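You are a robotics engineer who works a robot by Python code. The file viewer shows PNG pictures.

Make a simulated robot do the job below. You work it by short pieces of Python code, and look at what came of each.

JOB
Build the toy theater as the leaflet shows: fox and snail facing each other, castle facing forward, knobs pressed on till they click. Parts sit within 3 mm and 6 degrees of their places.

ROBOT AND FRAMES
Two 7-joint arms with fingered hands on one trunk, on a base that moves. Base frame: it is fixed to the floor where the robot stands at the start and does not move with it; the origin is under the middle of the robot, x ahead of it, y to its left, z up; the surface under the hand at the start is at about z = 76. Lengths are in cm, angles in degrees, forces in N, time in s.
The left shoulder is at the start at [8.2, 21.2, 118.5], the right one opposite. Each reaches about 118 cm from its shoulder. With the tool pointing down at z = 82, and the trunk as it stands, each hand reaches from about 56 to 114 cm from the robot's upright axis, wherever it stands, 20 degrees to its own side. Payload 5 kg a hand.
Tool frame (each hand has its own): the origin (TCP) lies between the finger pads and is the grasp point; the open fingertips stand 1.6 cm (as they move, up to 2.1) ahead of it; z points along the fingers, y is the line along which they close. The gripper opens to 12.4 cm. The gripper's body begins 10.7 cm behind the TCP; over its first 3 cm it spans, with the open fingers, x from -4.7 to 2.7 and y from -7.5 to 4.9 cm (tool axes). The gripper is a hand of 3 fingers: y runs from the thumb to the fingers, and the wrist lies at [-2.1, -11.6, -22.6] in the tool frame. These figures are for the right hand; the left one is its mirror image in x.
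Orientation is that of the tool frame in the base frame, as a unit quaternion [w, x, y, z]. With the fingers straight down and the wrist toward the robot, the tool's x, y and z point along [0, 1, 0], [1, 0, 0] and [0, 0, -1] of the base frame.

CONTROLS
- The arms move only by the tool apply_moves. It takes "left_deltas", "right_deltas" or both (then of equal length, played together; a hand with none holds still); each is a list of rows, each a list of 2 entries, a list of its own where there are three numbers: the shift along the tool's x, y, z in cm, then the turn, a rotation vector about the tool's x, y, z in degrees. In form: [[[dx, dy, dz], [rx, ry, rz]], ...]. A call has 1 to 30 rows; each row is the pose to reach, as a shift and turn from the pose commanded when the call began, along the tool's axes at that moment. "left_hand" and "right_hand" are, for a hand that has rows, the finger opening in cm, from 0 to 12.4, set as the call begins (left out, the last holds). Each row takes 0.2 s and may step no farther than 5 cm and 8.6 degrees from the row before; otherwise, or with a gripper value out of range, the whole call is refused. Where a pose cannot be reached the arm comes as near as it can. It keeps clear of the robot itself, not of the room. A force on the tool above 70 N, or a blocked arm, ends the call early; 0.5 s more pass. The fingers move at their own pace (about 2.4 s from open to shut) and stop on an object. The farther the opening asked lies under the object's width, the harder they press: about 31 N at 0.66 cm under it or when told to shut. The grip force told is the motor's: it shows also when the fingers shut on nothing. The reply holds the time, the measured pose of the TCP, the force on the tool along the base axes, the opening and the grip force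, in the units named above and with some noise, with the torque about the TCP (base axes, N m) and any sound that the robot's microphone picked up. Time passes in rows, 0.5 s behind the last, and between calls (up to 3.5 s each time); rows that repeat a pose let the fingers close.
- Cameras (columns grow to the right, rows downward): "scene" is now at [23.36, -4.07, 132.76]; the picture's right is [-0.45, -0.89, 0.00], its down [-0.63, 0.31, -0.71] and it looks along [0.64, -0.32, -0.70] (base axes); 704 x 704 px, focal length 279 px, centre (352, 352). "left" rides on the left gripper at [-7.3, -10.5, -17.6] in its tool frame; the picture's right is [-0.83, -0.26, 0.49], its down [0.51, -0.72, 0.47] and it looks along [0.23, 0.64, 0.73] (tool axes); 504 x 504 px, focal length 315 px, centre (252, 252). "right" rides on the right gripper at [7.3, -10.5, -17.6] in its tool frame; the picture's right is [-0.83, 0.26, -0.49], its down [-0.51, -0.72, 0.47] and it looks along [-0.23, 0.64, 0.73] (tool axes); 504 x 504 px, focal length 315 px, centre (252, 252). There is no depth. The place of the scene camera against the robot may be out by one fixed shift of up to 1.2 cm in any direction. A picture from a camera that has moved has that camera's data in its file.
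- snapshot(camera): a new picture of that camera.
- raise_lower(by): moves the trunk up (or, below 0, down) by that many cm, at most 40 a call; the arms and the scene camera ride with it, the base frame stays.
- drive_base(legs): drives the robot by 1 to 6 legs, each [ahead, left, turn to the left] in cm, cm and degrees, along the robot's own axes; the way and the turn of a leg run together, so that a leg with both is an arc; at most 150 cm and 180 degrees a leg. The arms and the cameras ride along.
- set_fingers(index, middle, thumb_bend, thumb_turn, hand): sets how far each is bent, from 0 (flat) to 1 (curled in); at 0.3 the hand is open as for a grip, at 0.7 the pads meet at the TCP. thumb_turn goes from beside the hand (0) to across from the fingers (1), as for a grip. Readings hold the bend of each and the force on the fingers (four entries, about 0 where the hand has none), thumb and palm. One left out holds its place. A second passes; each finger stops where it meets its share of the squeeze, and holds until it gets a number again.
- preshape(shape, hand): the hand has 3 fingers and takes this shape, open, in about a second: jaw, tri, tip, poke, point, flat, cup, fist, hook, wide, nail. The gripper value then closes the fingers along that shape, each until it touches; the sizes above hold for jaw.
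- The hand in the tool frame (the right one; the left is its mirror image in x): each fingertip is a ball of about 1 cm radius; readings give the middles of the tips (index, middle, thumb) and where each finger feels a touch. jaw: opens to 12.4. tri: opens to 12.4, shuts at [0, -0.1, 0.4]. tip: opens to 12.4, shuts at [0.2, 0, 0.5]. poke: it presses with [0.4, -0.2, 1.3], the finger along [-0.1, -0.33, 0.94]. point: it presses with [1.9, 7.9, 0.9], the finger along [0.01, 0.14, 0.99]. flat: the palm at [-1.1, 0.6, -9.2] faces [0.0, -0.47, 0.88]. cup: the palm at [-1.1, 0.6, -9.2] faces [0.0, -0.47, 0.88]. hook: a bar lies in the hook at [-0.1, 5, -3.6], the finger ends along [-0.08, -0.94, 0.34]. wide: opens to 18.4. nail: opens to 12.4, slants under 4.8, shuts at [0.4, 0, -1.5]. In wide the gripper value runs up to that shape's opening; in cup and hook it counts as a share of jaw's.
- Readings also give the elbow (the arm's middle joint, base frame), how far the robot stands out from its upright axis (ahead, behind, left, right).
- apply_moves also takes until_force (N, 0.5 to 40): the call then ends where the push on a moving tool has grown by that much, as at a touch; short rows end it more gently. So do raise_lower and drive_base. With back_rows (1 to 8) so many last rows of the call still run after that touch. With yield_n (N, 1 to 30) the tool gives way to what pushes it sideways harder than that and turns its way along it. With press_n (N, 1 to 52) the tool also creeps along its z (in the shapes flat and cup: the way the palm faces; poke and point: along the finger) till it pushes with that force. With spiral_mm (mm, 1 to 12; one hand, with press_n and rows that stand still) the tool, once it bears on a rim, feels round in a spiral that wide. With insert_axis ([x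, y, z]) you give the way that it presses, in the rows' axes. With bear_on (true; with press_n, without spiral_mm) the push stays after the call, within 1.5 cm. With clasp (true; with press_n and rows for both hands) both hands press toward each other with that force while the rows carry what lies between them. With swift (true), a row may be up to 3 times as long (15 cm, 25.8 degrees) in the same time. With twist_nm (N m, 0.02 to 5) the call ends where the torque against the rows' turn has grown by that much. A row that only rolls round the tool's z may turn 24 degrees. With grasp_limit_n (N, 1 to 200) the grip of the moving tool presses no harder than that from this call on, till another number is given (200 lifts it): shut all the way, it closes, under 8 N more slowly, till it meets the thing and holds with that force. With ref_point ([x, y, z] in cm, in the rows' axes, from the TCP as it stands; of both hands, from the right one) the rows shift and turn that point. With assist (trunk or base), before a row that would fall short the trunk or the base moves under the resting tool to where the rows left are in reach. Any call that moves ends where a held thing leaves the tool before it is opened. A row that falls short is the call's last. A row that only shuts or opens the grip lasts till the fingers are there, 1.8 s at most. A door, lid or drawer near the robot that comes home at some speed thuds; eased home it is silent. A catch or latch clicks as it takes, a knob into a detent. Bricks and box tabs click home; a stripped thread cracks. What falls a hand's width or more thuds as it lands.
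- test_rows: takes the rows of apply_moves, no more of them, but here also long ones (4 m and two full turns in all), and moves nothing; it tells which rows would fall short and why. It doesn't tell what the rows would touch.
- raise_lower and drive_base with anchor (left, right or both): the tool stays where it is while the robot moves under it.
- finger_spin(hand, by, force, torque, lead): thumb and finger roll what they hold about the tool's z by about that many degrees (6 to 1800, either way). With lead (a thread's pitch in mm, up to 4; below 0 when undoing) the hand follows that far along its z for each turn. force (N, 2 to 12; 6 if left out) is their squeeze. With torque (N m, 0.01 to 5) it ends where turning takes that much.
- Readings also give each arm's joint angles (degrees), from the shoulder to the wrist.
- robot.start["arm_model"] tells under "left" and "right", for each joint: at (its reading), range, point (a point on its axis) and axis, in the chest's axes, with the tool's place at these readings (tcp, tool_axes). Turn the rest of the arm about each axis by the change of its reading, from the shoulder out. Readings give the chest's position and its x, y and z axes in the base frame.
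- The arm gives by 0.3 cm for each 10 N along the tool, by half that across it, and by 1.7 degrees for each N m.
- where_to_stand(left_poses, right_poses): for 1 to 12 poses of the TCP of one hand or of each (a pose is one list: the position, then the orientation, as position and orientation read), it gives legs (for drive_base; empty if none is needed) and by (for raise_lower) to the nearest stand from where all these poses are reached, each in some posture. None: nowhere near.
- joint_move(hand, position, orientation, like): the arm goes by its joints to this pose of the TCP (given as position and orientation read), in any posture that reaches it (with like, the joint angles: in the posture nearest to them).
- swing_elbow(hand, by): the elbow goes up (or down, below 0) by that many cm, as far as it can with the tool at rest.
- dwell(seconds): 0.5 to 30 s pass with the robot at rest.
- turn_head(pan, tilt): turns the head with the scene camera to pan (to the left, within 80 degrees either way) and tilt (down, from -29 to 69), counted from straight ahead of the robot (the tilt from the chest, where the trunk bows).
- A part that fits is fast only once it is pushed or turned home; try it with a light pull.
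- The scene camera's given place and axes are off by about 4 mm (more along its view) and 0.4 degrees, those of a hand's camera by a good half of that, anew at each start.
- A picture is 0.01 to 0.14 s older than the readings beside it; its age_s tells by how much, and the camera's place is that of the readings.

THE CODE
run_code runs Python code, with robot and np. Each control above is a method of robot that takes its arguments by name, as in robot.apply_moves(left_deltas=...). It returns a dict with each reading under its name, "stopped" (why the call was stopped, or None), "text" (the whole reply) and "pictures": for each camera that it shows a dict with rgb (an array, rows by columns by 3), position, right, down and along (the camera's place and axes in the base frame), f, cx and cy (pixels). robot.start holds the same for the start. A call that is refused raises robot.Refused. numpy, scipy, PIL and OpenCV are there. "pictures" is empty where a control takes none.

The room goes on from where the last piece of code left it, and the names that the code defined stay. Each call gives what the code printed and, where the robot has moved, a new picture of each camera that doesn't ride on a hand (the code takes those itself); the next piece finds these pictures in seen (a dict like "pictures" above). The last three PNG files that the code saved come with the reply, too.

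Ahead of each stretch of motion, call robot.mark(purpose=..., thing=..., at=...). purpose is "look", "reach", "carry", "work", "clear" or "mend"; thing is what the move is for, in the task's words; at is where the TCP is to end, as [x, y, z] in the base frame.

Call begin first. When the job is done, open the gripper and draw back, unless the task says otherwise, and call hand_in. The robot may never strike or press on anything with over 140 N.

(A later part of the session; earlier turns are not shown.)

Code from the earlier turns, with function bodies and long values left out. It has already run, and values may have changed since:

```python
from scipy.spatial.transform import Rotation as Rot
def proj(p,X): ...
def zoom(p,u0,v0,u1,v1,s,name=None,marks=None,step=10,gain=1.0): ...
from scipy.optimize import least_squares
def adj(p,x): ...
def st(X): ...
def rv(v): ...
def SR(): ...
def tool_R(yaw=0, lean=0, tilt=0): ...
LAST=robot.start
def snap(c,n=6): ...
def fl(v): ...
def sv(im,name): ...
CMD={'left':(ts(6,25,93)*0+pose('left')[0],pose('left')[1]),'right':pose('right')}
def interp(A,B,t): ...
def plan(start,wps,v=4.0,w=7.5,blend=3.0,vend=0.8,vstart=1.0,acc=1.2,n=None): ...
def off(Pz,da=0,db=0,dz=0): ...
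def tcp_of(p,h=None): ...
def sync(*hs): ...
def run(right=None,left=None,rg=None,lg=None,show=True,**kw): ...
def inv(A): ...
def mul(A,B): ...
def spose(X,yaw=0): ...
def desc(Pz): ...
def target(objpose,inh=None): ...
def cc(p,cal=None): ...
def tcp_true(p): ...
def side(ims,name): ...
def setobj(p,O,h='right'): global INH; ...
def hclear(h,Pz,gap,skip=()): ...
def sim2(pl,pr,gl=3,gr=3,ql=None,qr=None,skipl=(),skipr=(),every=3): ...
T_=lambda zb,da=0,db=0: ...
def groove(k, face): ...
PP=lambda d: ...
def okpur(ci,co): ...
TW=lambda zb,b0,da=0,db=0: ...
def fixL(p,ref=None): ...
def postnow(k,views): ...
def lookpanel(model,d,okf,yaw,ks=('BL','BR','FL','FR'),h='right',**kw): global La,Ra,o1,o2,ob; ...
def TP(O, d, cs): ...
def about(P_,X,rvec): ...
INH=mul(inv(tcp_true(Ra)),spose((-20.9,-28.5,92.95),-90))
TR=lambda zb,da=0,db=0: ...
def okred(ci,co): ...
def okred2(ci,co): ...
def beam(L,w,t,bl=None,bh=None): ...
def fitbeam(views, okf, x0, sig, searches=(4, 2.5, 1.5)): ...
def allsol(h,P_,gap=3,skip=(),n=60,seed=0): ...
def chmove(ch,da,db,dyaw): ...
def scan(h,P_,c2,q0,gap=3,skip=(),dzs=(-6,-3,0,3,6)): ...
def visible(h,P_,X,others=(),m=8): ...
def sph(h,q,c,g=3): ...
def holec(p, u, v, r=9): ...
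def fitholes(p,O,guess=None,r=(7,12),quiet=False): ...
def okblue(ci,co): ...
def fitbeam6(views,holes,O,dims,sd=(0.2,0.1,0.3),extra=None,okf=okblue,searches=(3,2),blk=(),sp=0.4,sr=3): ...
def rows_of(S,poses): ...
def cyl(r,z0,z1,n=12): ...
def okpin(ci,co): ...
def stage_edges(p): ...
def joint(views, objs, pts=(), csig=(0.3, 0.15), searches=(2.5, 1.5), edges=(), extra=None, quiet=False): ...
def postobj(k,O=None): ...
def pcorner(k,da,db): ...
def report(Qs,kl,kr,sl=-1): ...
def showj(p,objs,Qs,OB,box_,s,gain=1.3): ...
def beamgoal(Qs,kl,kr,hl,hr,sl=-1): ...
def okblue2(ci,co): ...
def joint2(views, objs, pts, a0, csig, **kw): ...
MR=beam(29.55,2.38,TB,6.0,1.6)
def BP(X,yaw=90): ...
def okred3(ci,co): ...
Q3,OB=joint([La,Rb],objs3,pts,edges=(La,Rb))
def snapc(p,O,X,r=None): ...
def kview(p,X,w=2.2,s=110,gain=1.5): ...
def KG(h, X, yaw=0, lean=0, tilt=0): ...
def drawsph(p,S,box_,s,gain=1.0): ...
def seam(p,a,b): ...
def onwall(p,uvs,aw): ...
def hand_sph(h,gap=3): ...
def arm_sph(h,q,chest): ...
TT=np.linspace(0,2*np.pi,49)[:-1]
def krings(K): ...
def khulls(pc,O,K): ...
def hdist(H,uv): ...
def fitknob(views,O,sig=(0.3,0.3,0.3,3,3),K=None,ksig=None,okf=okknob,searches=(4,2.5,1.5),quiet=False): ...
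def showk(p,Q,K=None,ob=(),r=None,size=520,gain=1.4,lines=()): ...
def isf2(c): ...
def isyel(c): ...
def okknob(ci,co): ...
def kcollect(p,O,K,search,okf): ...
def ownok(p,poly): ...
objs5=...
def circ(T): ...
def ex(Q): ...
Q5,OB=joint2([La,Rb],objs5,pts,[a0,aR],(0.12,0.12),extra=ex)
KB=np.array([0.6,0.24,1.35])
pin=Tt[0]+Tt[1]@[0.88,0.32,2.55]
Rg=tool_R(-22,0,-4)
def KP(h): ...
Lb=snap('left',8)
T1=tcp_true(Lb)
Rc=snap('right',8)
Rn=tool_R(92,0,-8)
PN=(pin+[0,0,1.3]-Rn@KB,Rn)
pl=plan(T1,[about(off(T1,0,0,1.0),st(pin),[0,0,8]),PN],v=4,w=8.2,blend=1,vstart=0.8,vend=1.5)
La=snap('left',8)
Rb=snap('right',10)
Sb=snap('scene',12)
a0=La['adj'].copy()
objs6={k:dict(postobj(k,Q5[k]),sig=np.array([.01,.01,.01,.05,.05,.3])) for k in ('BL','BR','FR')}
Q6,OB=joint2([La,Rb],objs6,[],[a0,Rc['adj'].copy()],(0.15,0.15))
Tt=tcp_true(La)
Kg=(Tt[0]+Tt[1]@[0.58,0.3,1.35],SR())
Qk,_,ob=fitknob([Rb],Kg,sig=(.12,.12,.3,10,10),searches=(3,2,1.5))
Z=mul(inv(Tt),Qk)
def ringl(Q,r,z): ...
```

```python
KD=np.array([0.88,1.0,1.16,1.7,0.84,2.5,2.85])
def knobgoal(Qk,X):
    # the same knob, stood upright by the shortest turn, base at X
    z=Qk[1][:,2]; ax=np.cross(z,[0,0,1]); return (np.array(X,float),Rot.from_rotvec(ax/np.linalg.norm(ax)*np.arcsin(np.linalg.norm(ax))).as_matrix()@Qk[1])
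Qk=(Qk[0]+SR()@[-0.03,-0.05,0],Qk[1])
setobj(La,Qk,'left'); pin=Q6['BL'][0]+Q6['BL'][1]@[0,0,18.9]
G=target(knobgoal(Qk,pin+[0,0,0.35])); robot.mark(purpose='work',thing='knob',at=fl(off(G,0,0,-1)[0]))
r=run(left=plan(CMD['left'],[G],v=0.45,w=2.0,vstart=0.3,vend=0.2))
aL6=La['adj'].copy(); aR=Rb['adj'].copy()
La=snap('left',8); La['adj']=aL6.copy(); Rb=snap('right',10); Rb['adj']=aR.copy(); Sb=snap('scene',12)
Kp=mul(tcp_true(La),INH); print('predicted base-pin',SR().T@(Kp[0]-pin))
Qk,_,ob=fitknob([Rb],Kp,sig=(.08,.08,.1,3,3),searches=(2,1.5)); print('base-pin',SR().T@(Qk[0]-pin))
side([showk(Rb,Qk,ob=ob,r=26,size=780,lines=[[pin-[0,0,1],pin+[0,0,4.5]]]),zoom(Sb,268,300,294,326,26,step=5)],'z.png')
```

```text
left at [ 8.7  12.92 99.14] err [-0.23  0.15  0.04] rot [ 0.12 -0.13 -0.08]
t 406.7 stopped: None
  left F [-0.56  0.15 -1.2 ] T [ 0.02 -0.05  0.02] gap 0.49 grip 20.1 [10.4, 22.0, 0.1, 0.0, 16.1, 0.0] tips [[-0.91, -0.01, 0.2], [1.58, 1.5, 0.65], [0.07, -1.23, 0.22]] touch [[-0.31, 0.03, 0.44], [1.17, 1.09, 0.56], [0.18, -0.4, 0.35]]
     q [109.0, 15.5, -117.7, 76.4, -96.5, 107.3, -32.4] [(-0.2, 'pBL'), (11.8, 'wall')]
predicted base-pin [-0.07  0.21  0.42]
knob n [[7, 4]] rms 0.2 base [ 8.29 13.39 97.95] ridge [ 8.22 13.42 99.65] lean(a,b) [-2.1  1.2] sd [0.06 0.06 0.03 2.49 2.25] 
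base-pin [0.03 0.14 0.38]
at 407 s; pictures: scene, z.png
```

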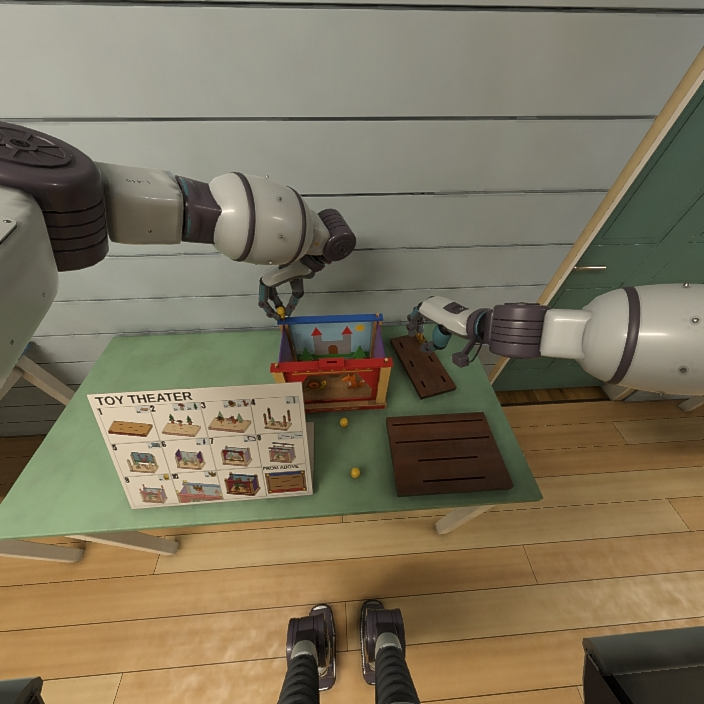

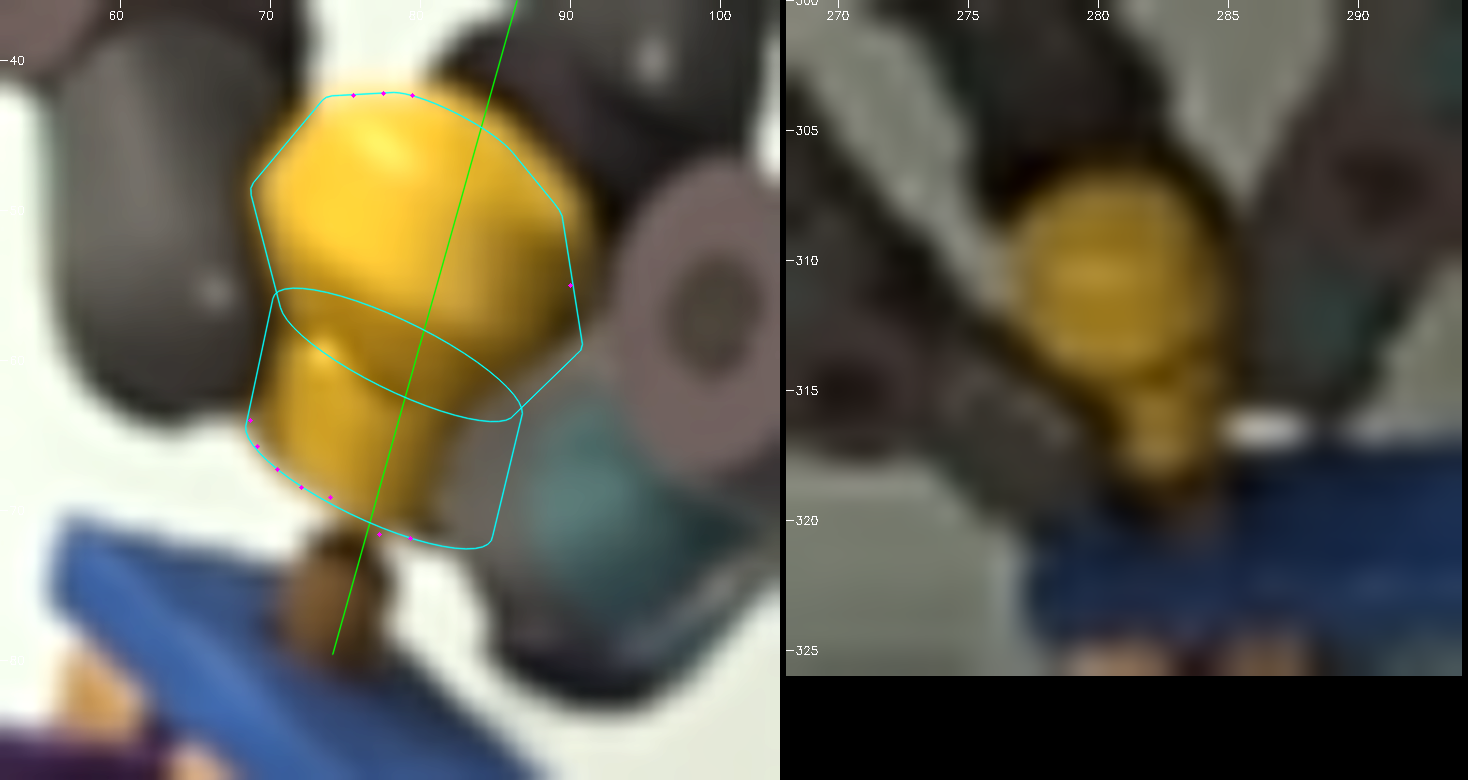

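```python
sync('left'); P0=CMD['left']; P1=off(P0,-0.06,-0.12,-0.15)
pl=[interp(P0,P1,0.6),P1]+[off(P1,0,0,-z) for z in (0.15,0.3,0.45,0.6,0.72,0.84)]
r=run(left=pl,until_force=2.5)
La=snap('left',8); La['adj']=aL6.copy(); Rb=snap('right',10); Rb['adj']=aR.copy(); Sb=snap('scene',12)
Kp=mul(tcp_true(La),mul(inv(tcp_true(La)),(Qk[0]+CMD['left'][0]-P0[0],Qk[1]))); print('predicted base-pin',SR().T@(Kp[0]-pin))
side([showk(Rb,Kp,r=26,size=780,lines=[[pin-[0,0,1],pin+[0,0,4.5]]]),zoom(Sb,268,300,294,326,26,step=5)],'z.png')
```

```text
left at [ 8.8  12.68 98.4 ] err [ 0.16 -0.13  0.25] rot [-0.03  0.04  0.09]
t 408.8 stopped: stopped in row 8 (left hand): the force on the tool changed by as much as was asked; the commanded pose now lies on the row's line, as far along as the tool got
  * stopped in row 8 (left hand) the force on the tool changed by as much as was asked; the commanded pose now lies on the row's line, as far along as the tool got
  left F [1.07 0.63 0.6 ] T [-0.02 -0.05  0.  ] gap 0.57 grip 17.0 [7.1, 17.3, 0.1, 0.0, 13.1, 0.1] tips [[-0.94, 0.13, 0.16], [1.69, 1.4, 0.6], [0.07, -1.23, 0.22]] touch [[-0.26, 0.14, 0.21], [1.18, 1.0, 0.52], [0.2, -0.5, 0.41]]
     q [108.5, 15.3, -117.8, 76.2, -96.8, 107.0, -32.2] [(-0.7, 'pBL'), (11.9, 'wall')]
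predicted base-pin [ 0.13 -0.11 -0.36]
at 409 s; pictures: scene, z.png
```

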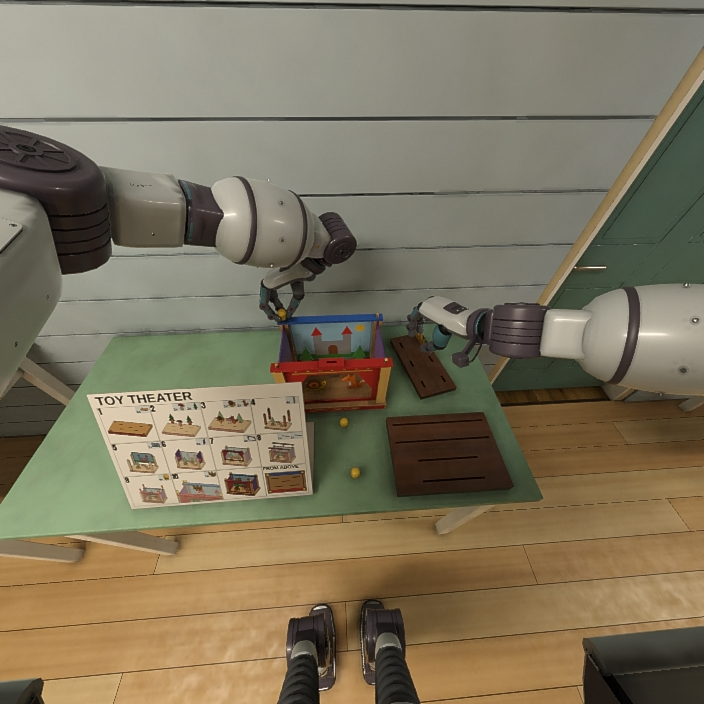

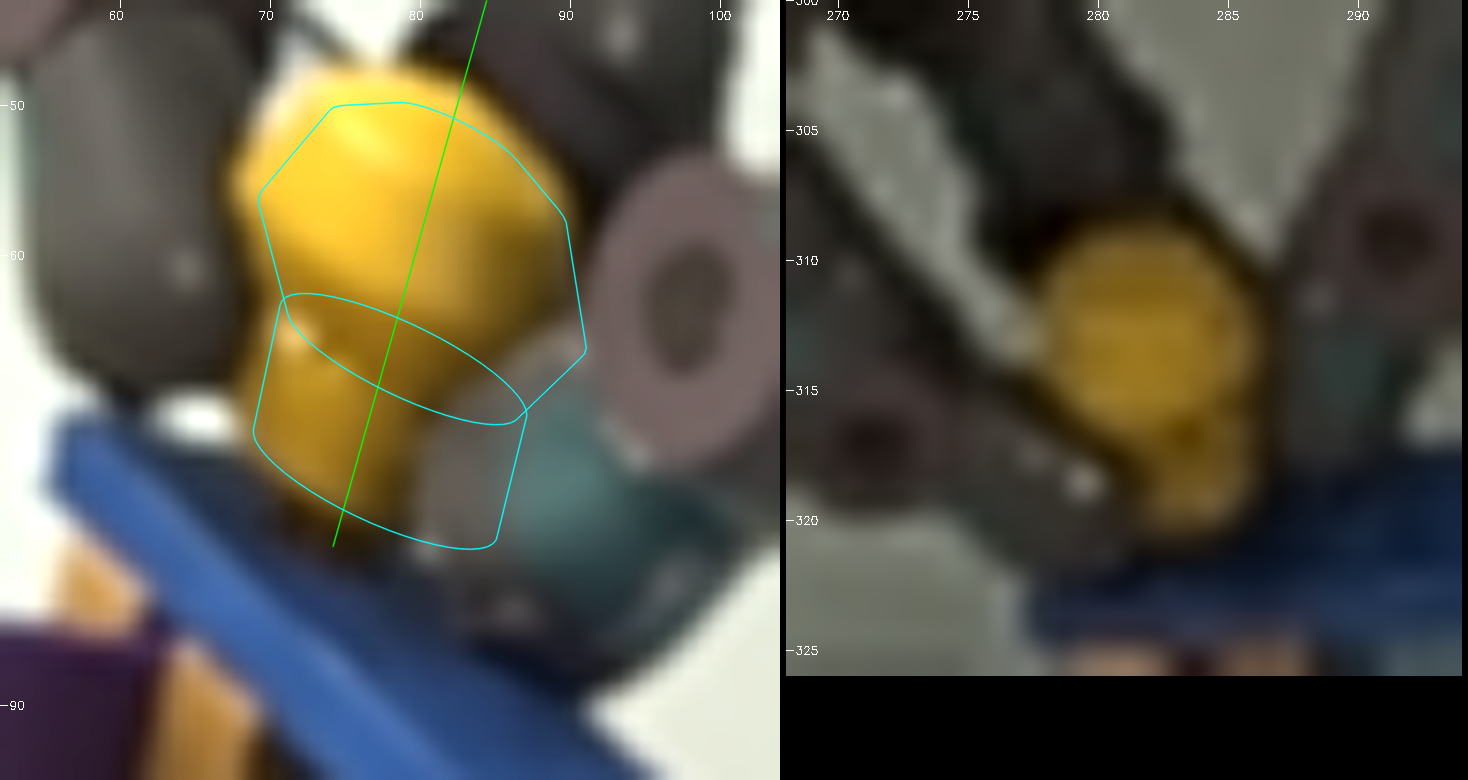

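```python
P0=CMD['left']
r=run(left=[off(P0,-0.03,0.03,-z) for z in (0.12,0.24,0.36,0.46,0.55)],until_force=10)
print([l for l in r['text'].split('\n') if 'sound' in l or 'click' in l])
Rb=snap('right',10); Rb['adj']=aR.copy(); Sb=snap('scene',12)
Kp=(pin+[0,0,-0.5],SR()); Qk,_,ob=fitknob([Rb],Kp,sig=(.08,.08,.3,3,3),searches=(3,2,1.5)); print('base-pin',SR().T@(Qk[0]-pin))
side([showk(Rb,Qk,ob=ob,r=26,size=780,lines=[[pin-[0,0,1],pin+[0,0,4.5]]]),zoom(Sb,268,300,294,326,26,step=5)],'z.png')
```

```text
left at [ 8.85 12.7  98.53] err [ 0.07 -0.01  0.68] rot [-0.14 -0.3   0.07]
t 410.5 stopped: stopped in row 5 (left hand): the force on the tool changed by as much as was asked; the commanded pose now lies on the row's line, as far along as the tool got
  * stopped in row 5 (left hand) the force on the tool changed by as much as was asked; the commanded pose now lies on the row's line, as far along as the tool got
  left F [0.84 0.35 1.9 ] T [-0.    0.01 -0.02] gap 0.43 grip 19.5 [12.1, 21.6, 0.0, 0.0, 17.5, 0.0] tips [[-0.94, 0.06, 0.25], [1.62, 1.48, 0.59], [-0.02, -1.07, 0.29]] touch [[-0.32, 0.22, 0.48], [1.14, 0.99, 0.49], [0.14, -0.57, 0.38]]
     q [110.2, 14.6, -120.5, 76.4, -94.4, 104.9, -31.8] [(-0.7, 'pBL'), (11.6, 'wall')]
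[]
knob n [[1, 6]] rms 0.29 base [ 8.22 13.29 97.38] ridge [ 8.24 13.26 99.08] lean(a,b) [ 0.8 -0.9] sd [0.05 0.07 0.04 2.87 2.85] 
base-pin [-0.04  0.04 -0.19]
at 410 s; pictures: scene, z.png
```

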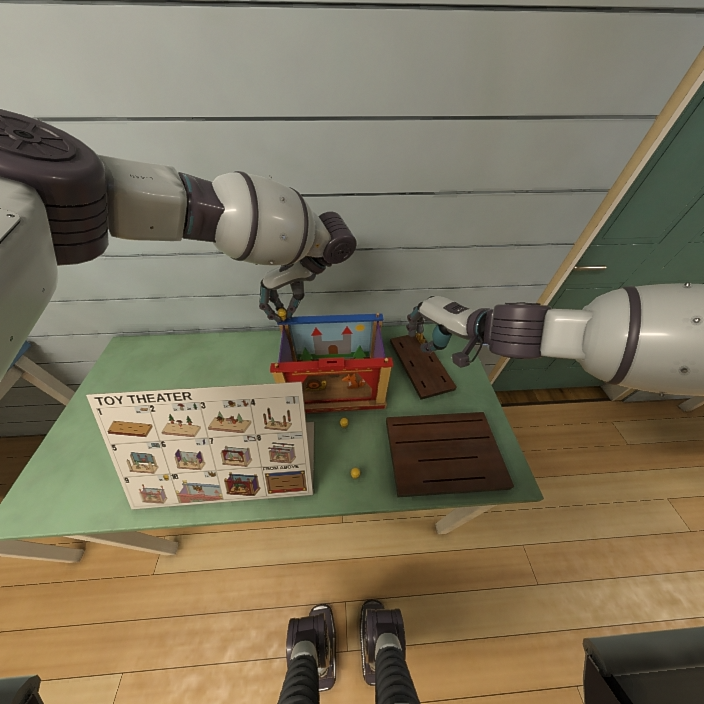

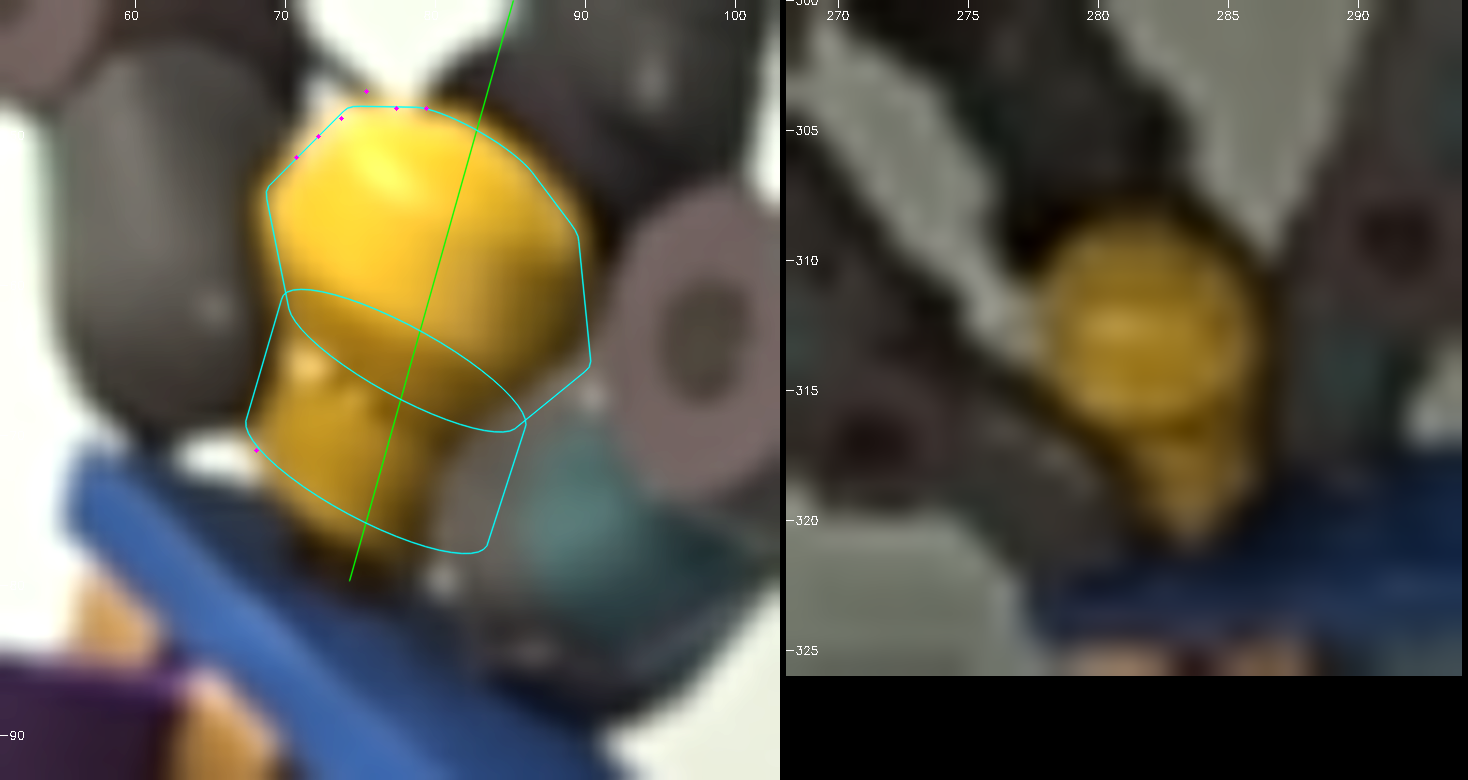

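```python
def snd(r): print('sound:',[l for l in r['text'].split('\n') if any(w in l.lower() for w in ('sound','click','heard','thud','micro'))])
P0=CMD['left']
r=run(left=[off(P0,-0.03,0,-z) for z in (0.25,0.45,0.6,0.72,0.84,0.96,1.08,1.2)],until_force=22); snd(r)
Rb=snap('right',10); Rb['adj']=aR.copy(); Sb=snap('scene',12)
Kp=(pin+[0,0,-0.5],SR()); Qk,_,ob=fitknob([Rb],Kp,sig=(.08,.08,.3,3,3),searches=(4,2,1.5)); print('base-pin',SR().T@(Qk[0]-pin))
side([showk(Rb,Qk,ob=ob,r=26,size=780,lines=[[pin-[0,0,1],pin+[0,0,4.5]]]),zoom(Sb,268,300,294,326,26,step=5)],'z.png')
```

```text
left at [ 8.93 12.81 98.27] err [0.12 0.12 0.94] rot [ 0.04  0.37 -0.02]
t 412.8 stopped: stopped in row 8 (left hand): the force on the tool changed by as much as was asked; the commanded pose now lies on the row's line, as far along as the tool got
  * stopped in row 8 (left hand) the force on the tool changed by as much as was asked; the commanded pose now lies on the row's line, as far along as the tool got
  left F [-0.12  0.07  2.3 ] T [-0.01  0.02  0.04] gap 0.37 grip 20.2 [4.9, 16.4, 0.1, 0.1, 13.9, 0.1] tips [[-0.92, -0.25, -0.04], [1.74, 1.65, 0.75], [0.0, -0.88, 0.08]] touch [[-0.36, 0.5, 0.14], [1.23, 1.3, 0.79], [0.19, -0.2, 0.4]]
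     q [110.1, 14.5, -120.4, 75.9, -94.3, 105.1, -32.4] [(-0.7, 'pBL'), (11.4, 'wall')]
sound: []
knob n [[7, 3]] rms 0.57 base [ 8.1  13.38 96.92] ridge [ 8.15 13.32 98.62] lean(a,b) [ 1.7 -1.8] sd [0.07 0.07 0.05 2.65 2.6 ] 
base-pin [-0.15  0.13 -0.65]
at 413 s; pictures: scene, z.png
```

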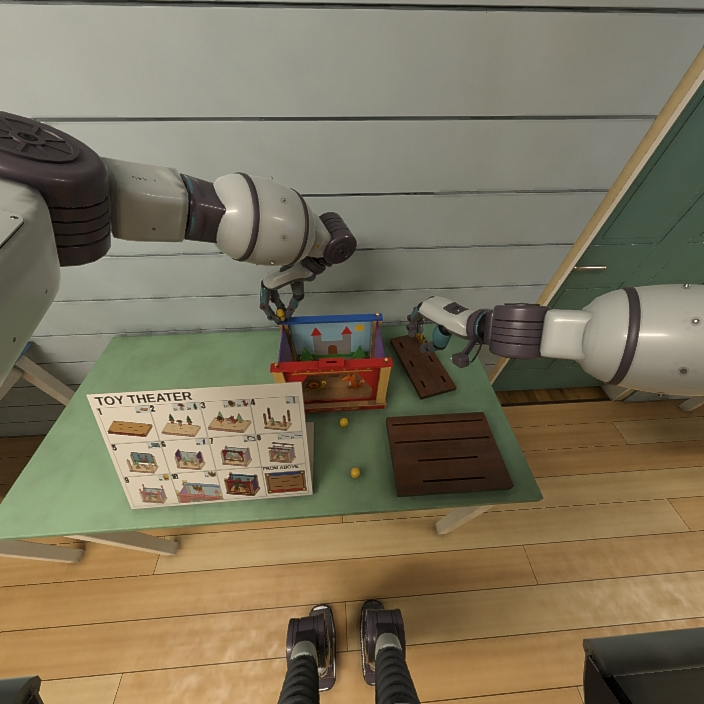

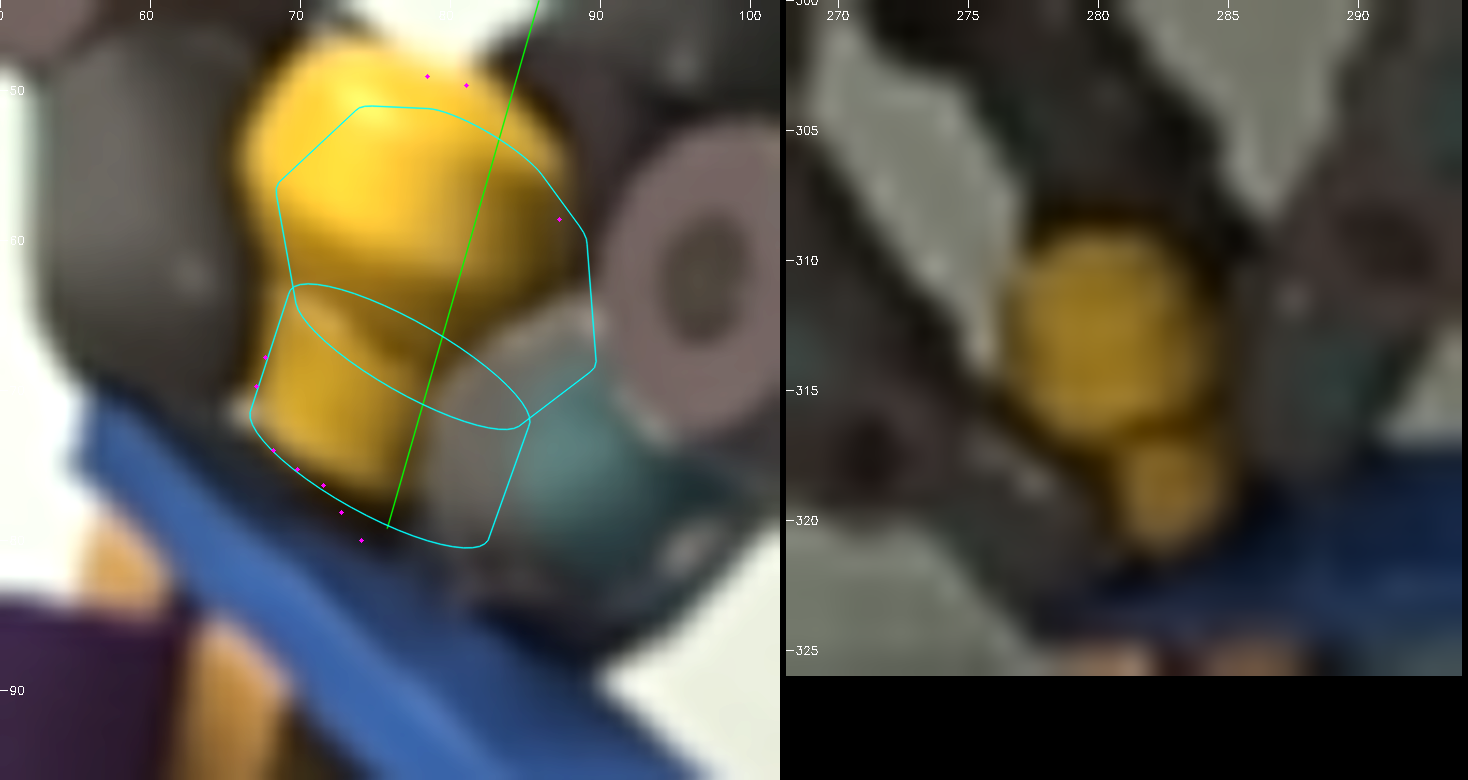

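```python
P0=CMD['left']; d=P0[1]@np.array([0,0.58,0]); d[2]=0.15; P1=(P0[0]+d,P0[1])
robot.mark(purpose='work',thing='knob',at=fl(P1[0]))
r=run(left=[interp(P0,P1,0.45),interp(P0,P1,0.85),P1],lg=1.35); snd(r)
Rb=snap('right',10); Rb['adj']=aR.copy(); Sb=snap('scene',12); La=snap('left',6)
Kp=(pin+[0,0,-0.25],SR())
side([showk(Rb,Kp,r=26,size=700,lines=[[pin-[0,0,1],pin+[0,0,4.5]]]),zoom(Sb,268,300,294,326,22,step=5),zoom(La,210,280,290,360,6,gain=1.8)],'z.png')
```

```text
left at [ 8.88 13.31 98.36] err [-0.04 -0.08 -0.06] rot [-0.18  0.03 -0.02]
t 414.3 stopped: None
  left F [-0.07 -1.17  4.2 ] T [-0.09  0.05  0.  ] gap 1.4 grip 0.1 [0.8, 0.0, 0.0, 0.1, 4.7, 0.1] tips [[-0.81, 0.2, 0.11], [1.68, 2.46, 0.82], [0.16, -1.46, 0.17]] touch [[-0.05, 0.1, 0.43], None, [-0.09, -1.55, 1.28]]
     q [110.2, 15.2, -120.5, 76.5, -94.5, 104.9, -32.3] [(-0.7, 'pBL'), (11.6, 'wall')]
sound: []
at 414 s; pictures: scene, z.png
```

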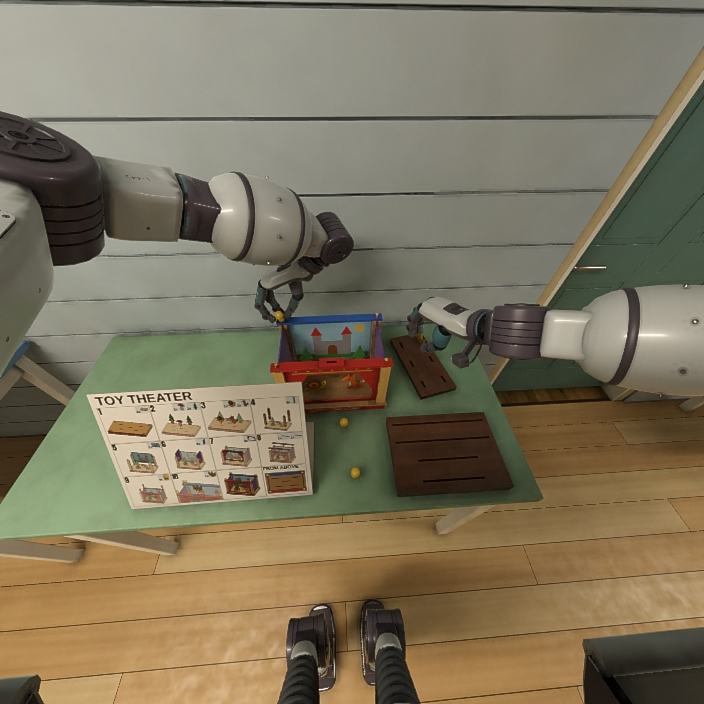

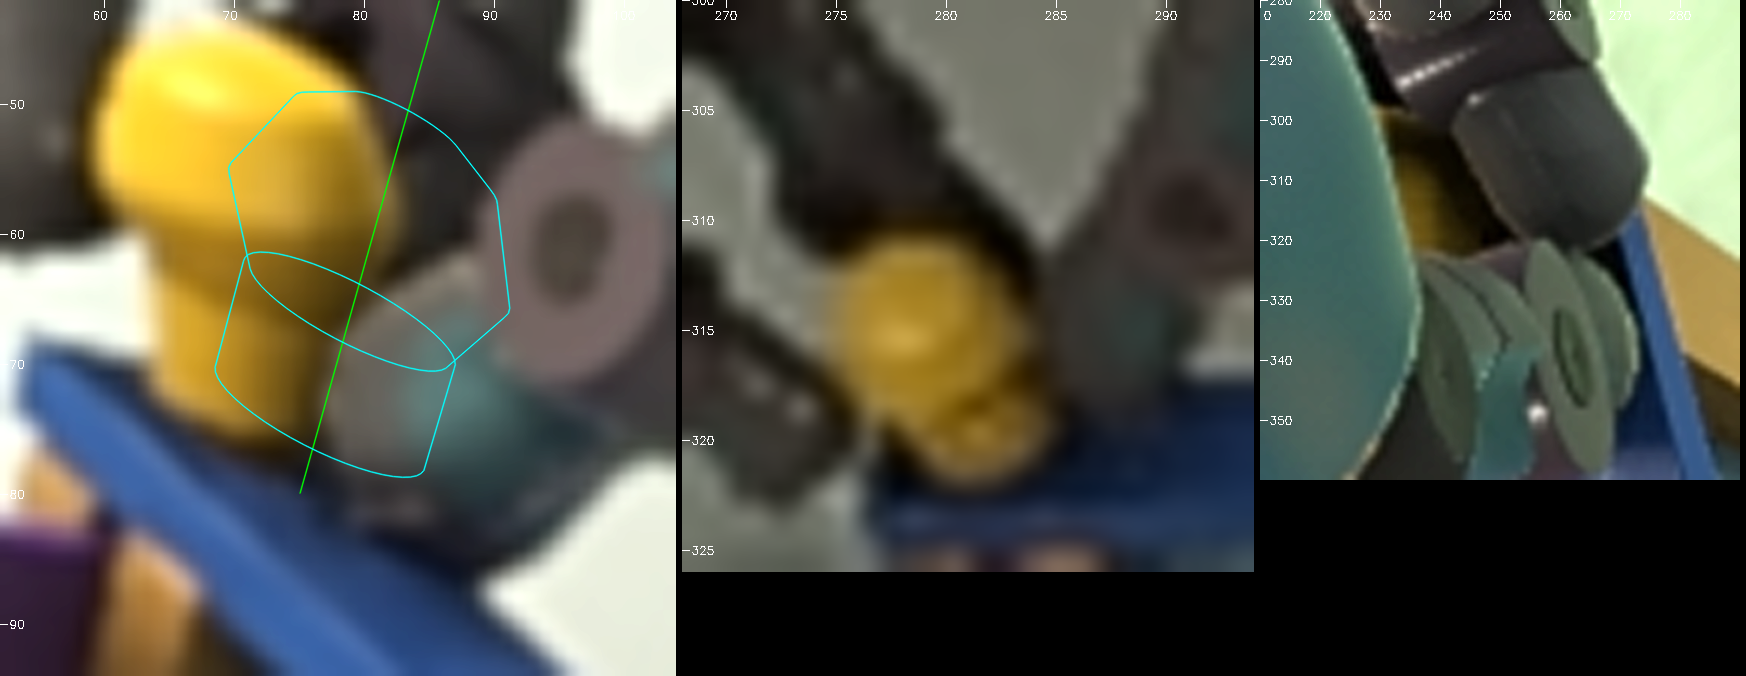

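```python
Rb=snap('right',10); Rb['adj']=aR.copy(); Sb=snap('scene',12); La=snap('left',8); La['adj']=aL6.copy()
# scene camera: local shift from the front-left pin and rear-right pin
def scenefix(S,pairs):
    S.pop('adj',None); pc=cc(S)
    def res(x): return np.r_[np.ravel([proj(adj(pc,x),X)-uv for X,uv in pairs])/0.2,x/[.5,.5,.5,.3,.3,.3]]
    so=least_squares(res,np.zeros(6)); S['adj']=so.x; return so.x
aS=scenefix(Sb,[(pin,(283.2,318.3))]); print(aS)
Kp=(pin+SR()@[-0.2,0.3,-0.15],SR()@rv([-14,-14,0]))
Qk,_,ob=fitknob([Rb,Sb],Kp,sig=(.4,.4,.3,10,10),okf=lambda ci,co: isyel(ci) and not isyel(co),searches=(3,2,1.5)); print('base-pin',SR().T@(Qk[0]-pin))
Tt=tcp_true(La); Z=mul(inv(Tt),Qk); print('in tool base',Z[0],'ridge',Z[0]+Z[1]@[0,0,1.7],'nominal pin',Tt[1].T@(pin-Tt[0]),'up in tool',Tt[1][2]); print(desc(Tt))
side([showk(Rb,Qk,ob=ob,r=34,size=750,lines=[[pin-[0,0,1],pin+[0,0,4.5]]]),showk(Sb,Qk,ob=ob,r=16,size=700)],'z.png')
```

```text
[ 0.2  -0.45  0.24 -0.15 -0.16 -0.17]
knob n [[12, 19], [6, 8]] rms 0.53 base [ 8.14 13.81 97.32] ridge [ 7.74 14.02 98.96] lean(a,b) [-13.5   7.1] sd [0.06 0.08 0.03 3.63 2.85] 
base-pin [-0.12  0.56 -0.25]
in tool base [0.77 0.31 1.2 ] ridge [ 1.34  0.73 -0.34] nominal pin [ 0.7  -0.22  0.87] up in tool [ 0.11  0.13 -0.99]
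(array([ 9.04, 13.37, 98.39]), array([   1.97, -173.27,  -10.97]))
at 414 s; pictures: z.png
```

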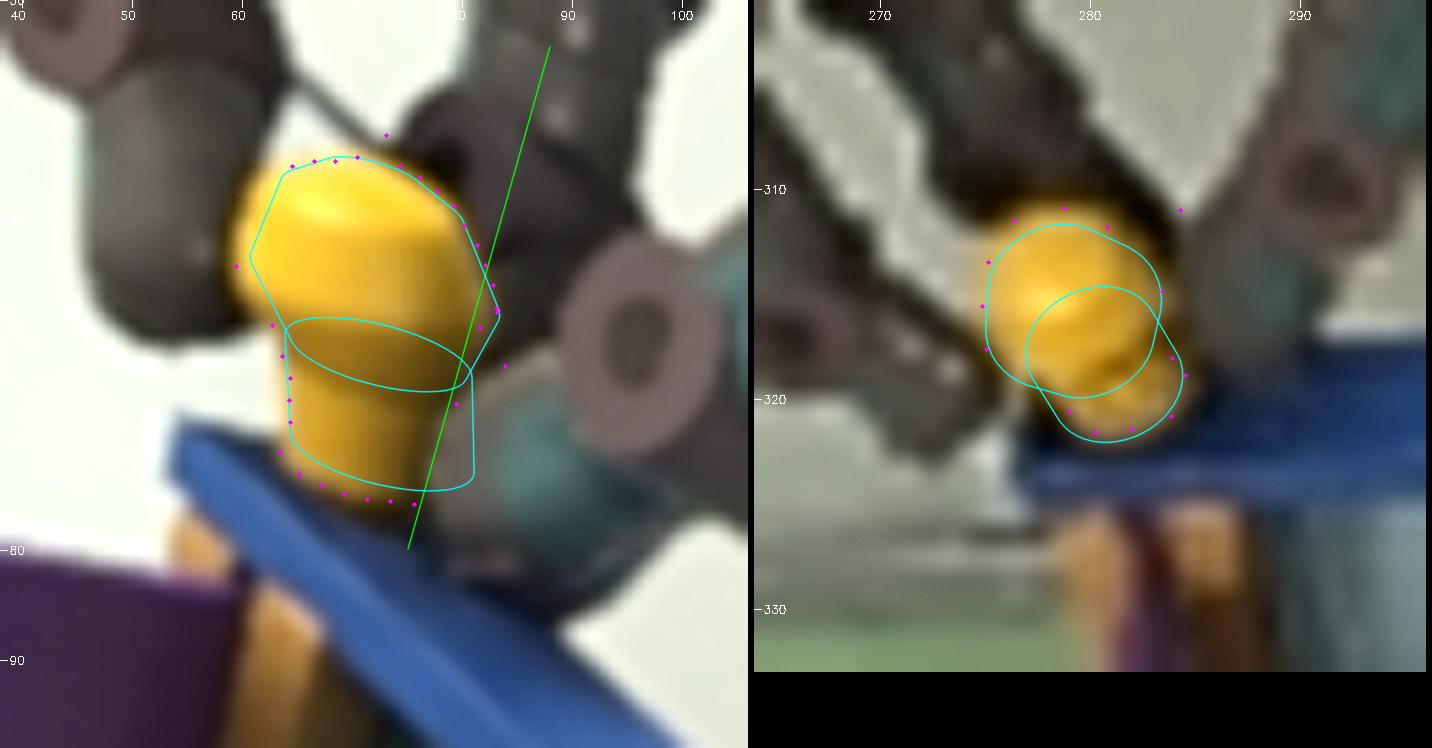

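```python
sync('left'); P0=CMD['left']; P1=off(P0,0.35,-0.42,0.25)
robot.mark(purpose='mend',thing='knob',at=fl(P1[0]))
r=run(left=[off(P0,0.1,-0.15,0.05),off(P0,0.22,-0.3,0.15),P1]); snd(r)
Rb=snap('right',10); Rb['adj']=aR.copy(); Sb=snap('scene',12); Sb['adj']=aS.copy(); La=snap('left',6)
Kp=(pin+[0,0,-0.25],SR())
side([showk(Rb,Kp,r=34,size=750,lines=[[pin-[0,0,1],pin+[0,0,4.5]]]),showk(Sb,Kp,r=16,size=600),zoom(La,210,280,290,360,5,gain=1.8)],'z.png')
```

```text
left at [ 9.12 12.8  98.49] err [-0.11 -0.09 -0.12] rot [ 0.09 -0.11  0.11]
t 416.4 stopped: None
  left F [0.92 1.83 3.6 ] T [-0.05 -0.02  0.01] gap 1.22 grip 1.0 [0.1, 1.1, 0.0, 0.0, 3.6, 0.0] tips [[-0.84, 1.1, 0.5], [1.45, 1.75, 0.56], [0.02, -1.6, 0.26]] touch [None, [1.15, 0.94, 0.48], [-0.51, -1.83, 1.41]]
     q [110.0, 14.4, -120.3, 75.6, -94.4, 105.2, -32.6] [(-0.3, 'pBL'), (11.4, 'wall')]
sound: []
at 416 s; pictures: scene, z.png
```

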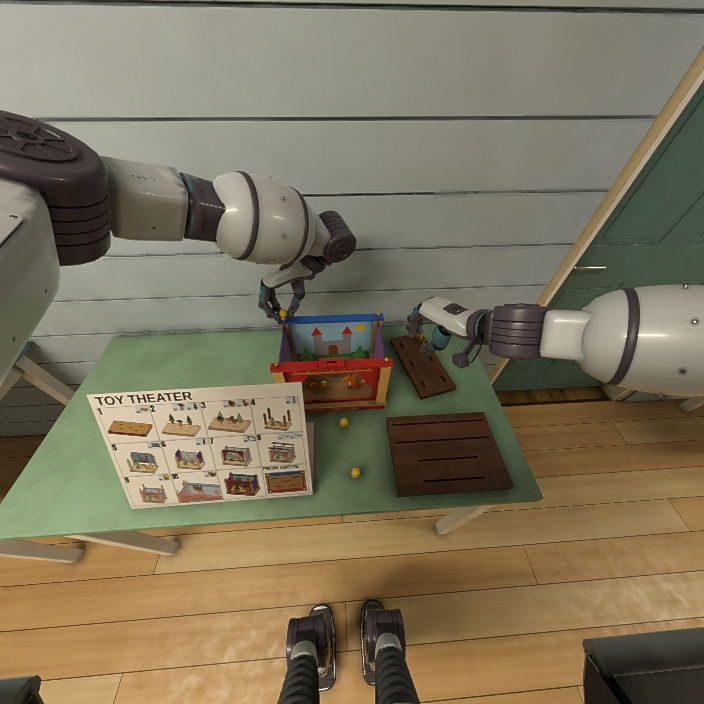

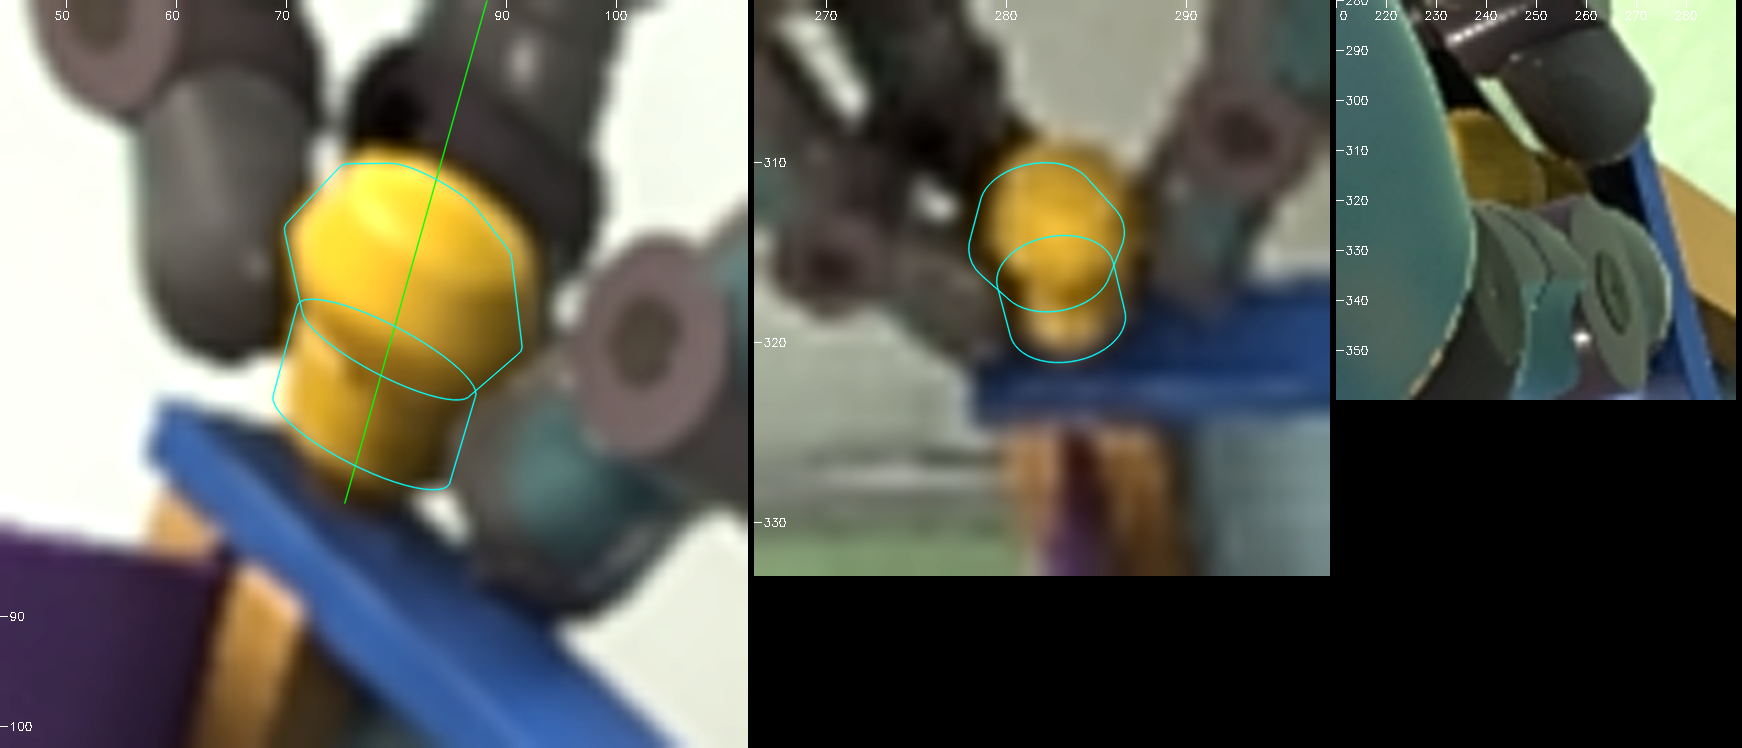

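```python
sync('left'); P0=CMD['left']; dT=tcp_true(dict(La,adj=aL6))[0]-tcp_of(La)[0]
Rv_=tool_R(92); ktop=pin-dT+[0,0,-0.25+0.15]
P1=(ktop+[0,0,2.85+0.45]-Rv_@np.array([0.3,0.1,0]),Rv_); print(desc(P1),desc(P0))
pl=[off(P0,-0.1,0.05,0.15),interp(off(P0,-0.25,0.1,0.3),P1,0.15),interp(P0,P1,0.5),interp(P0,P1,0.8),P1]
robot.mark(purpose='work',thing='knob',at=fl(P1[0]))
r=run(left=pl,lg=3.0); snd(r)
Rb=snap('right',10); Rb['adj']=aR.copy(); Sb=snap('scene',12); Sb['adj']=aS.copy(); La=snap('left',8); La['adj']=aL6.copy()
side([showk(Rb,Kp,r=34,size=750,lines=[[pin-[0,0,1],pin+[0,0,4.5]]]),showk(Sb,Kp,r=16,size=500),showk(La,Kp,size=500,gain=1.8)],'z.png')
```

```text
(array([  8.4 ,  13.09, 100.75]), array([   3.14, -179.97,   -0.  ])) (array([ 9.12, 12.8 , 98.49]), array([   2.26, -173.45,  -11.22]))
left at [  8.47  13.08 100.64] err [ 0.07 -0.02 -0.11] rot [ 0.07  0.08 -0.22]
t 418.7 stopped: None
  * heard thud
  left F [ 0.02 -0.41  0.5 ] T [-0.01  0.01  0.  ] gap 3.13 grip 0.1 [0.0, 0.0, 0.1, 0.1, 0.0, 0.0] tips [[-0.84, 2.42, 0.47], [1.56, 2.38, 0.57], [-0.02, -2.48, 0.29]] touch None
     q [112.6, 20.8, -117.7, 84.8, -95.8, 99.9, -26.4] [(1.9, 'pBL'), (14.3, 'wall')]
sound: ['heard: thud']
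at 419 s; pictures: scene, z.png
```

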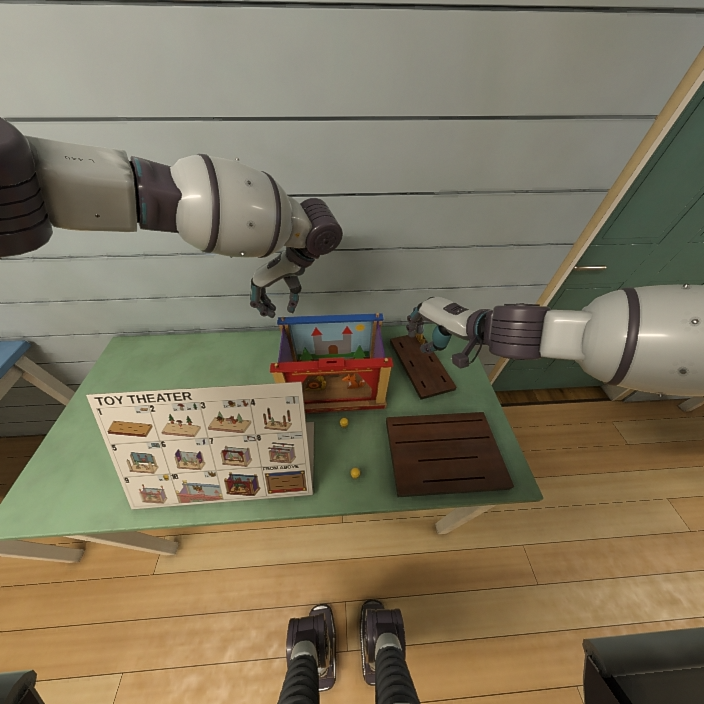

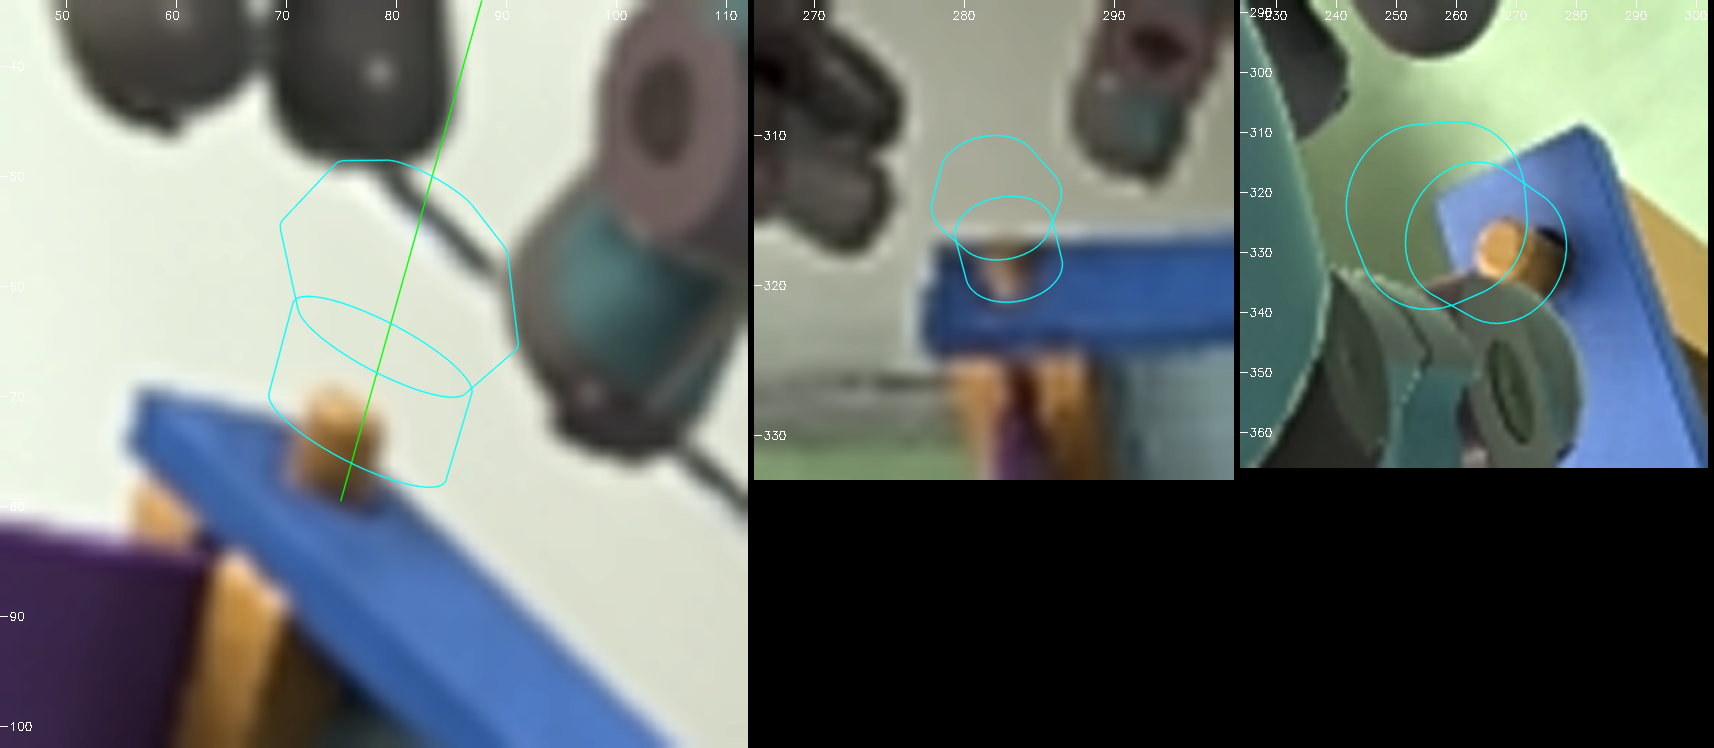

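```python
Sb=snap('scene',10); Sb['adj']=aS.copy(); La=snap('left',8); La['adj']=aL6.copy(); Rb=snap('right',8); Rb['adj']=aR.copy()
side([zoom(La,0,0,504,504,2,step=50,gain=1.3),Rb['rgb']],'z.png'); sv(zoom(Sb,200,290,460,500,5,step=20,gain=1.2),'z2.png')
```

```text
at 419 s; pictures: z.png, z2.png
```

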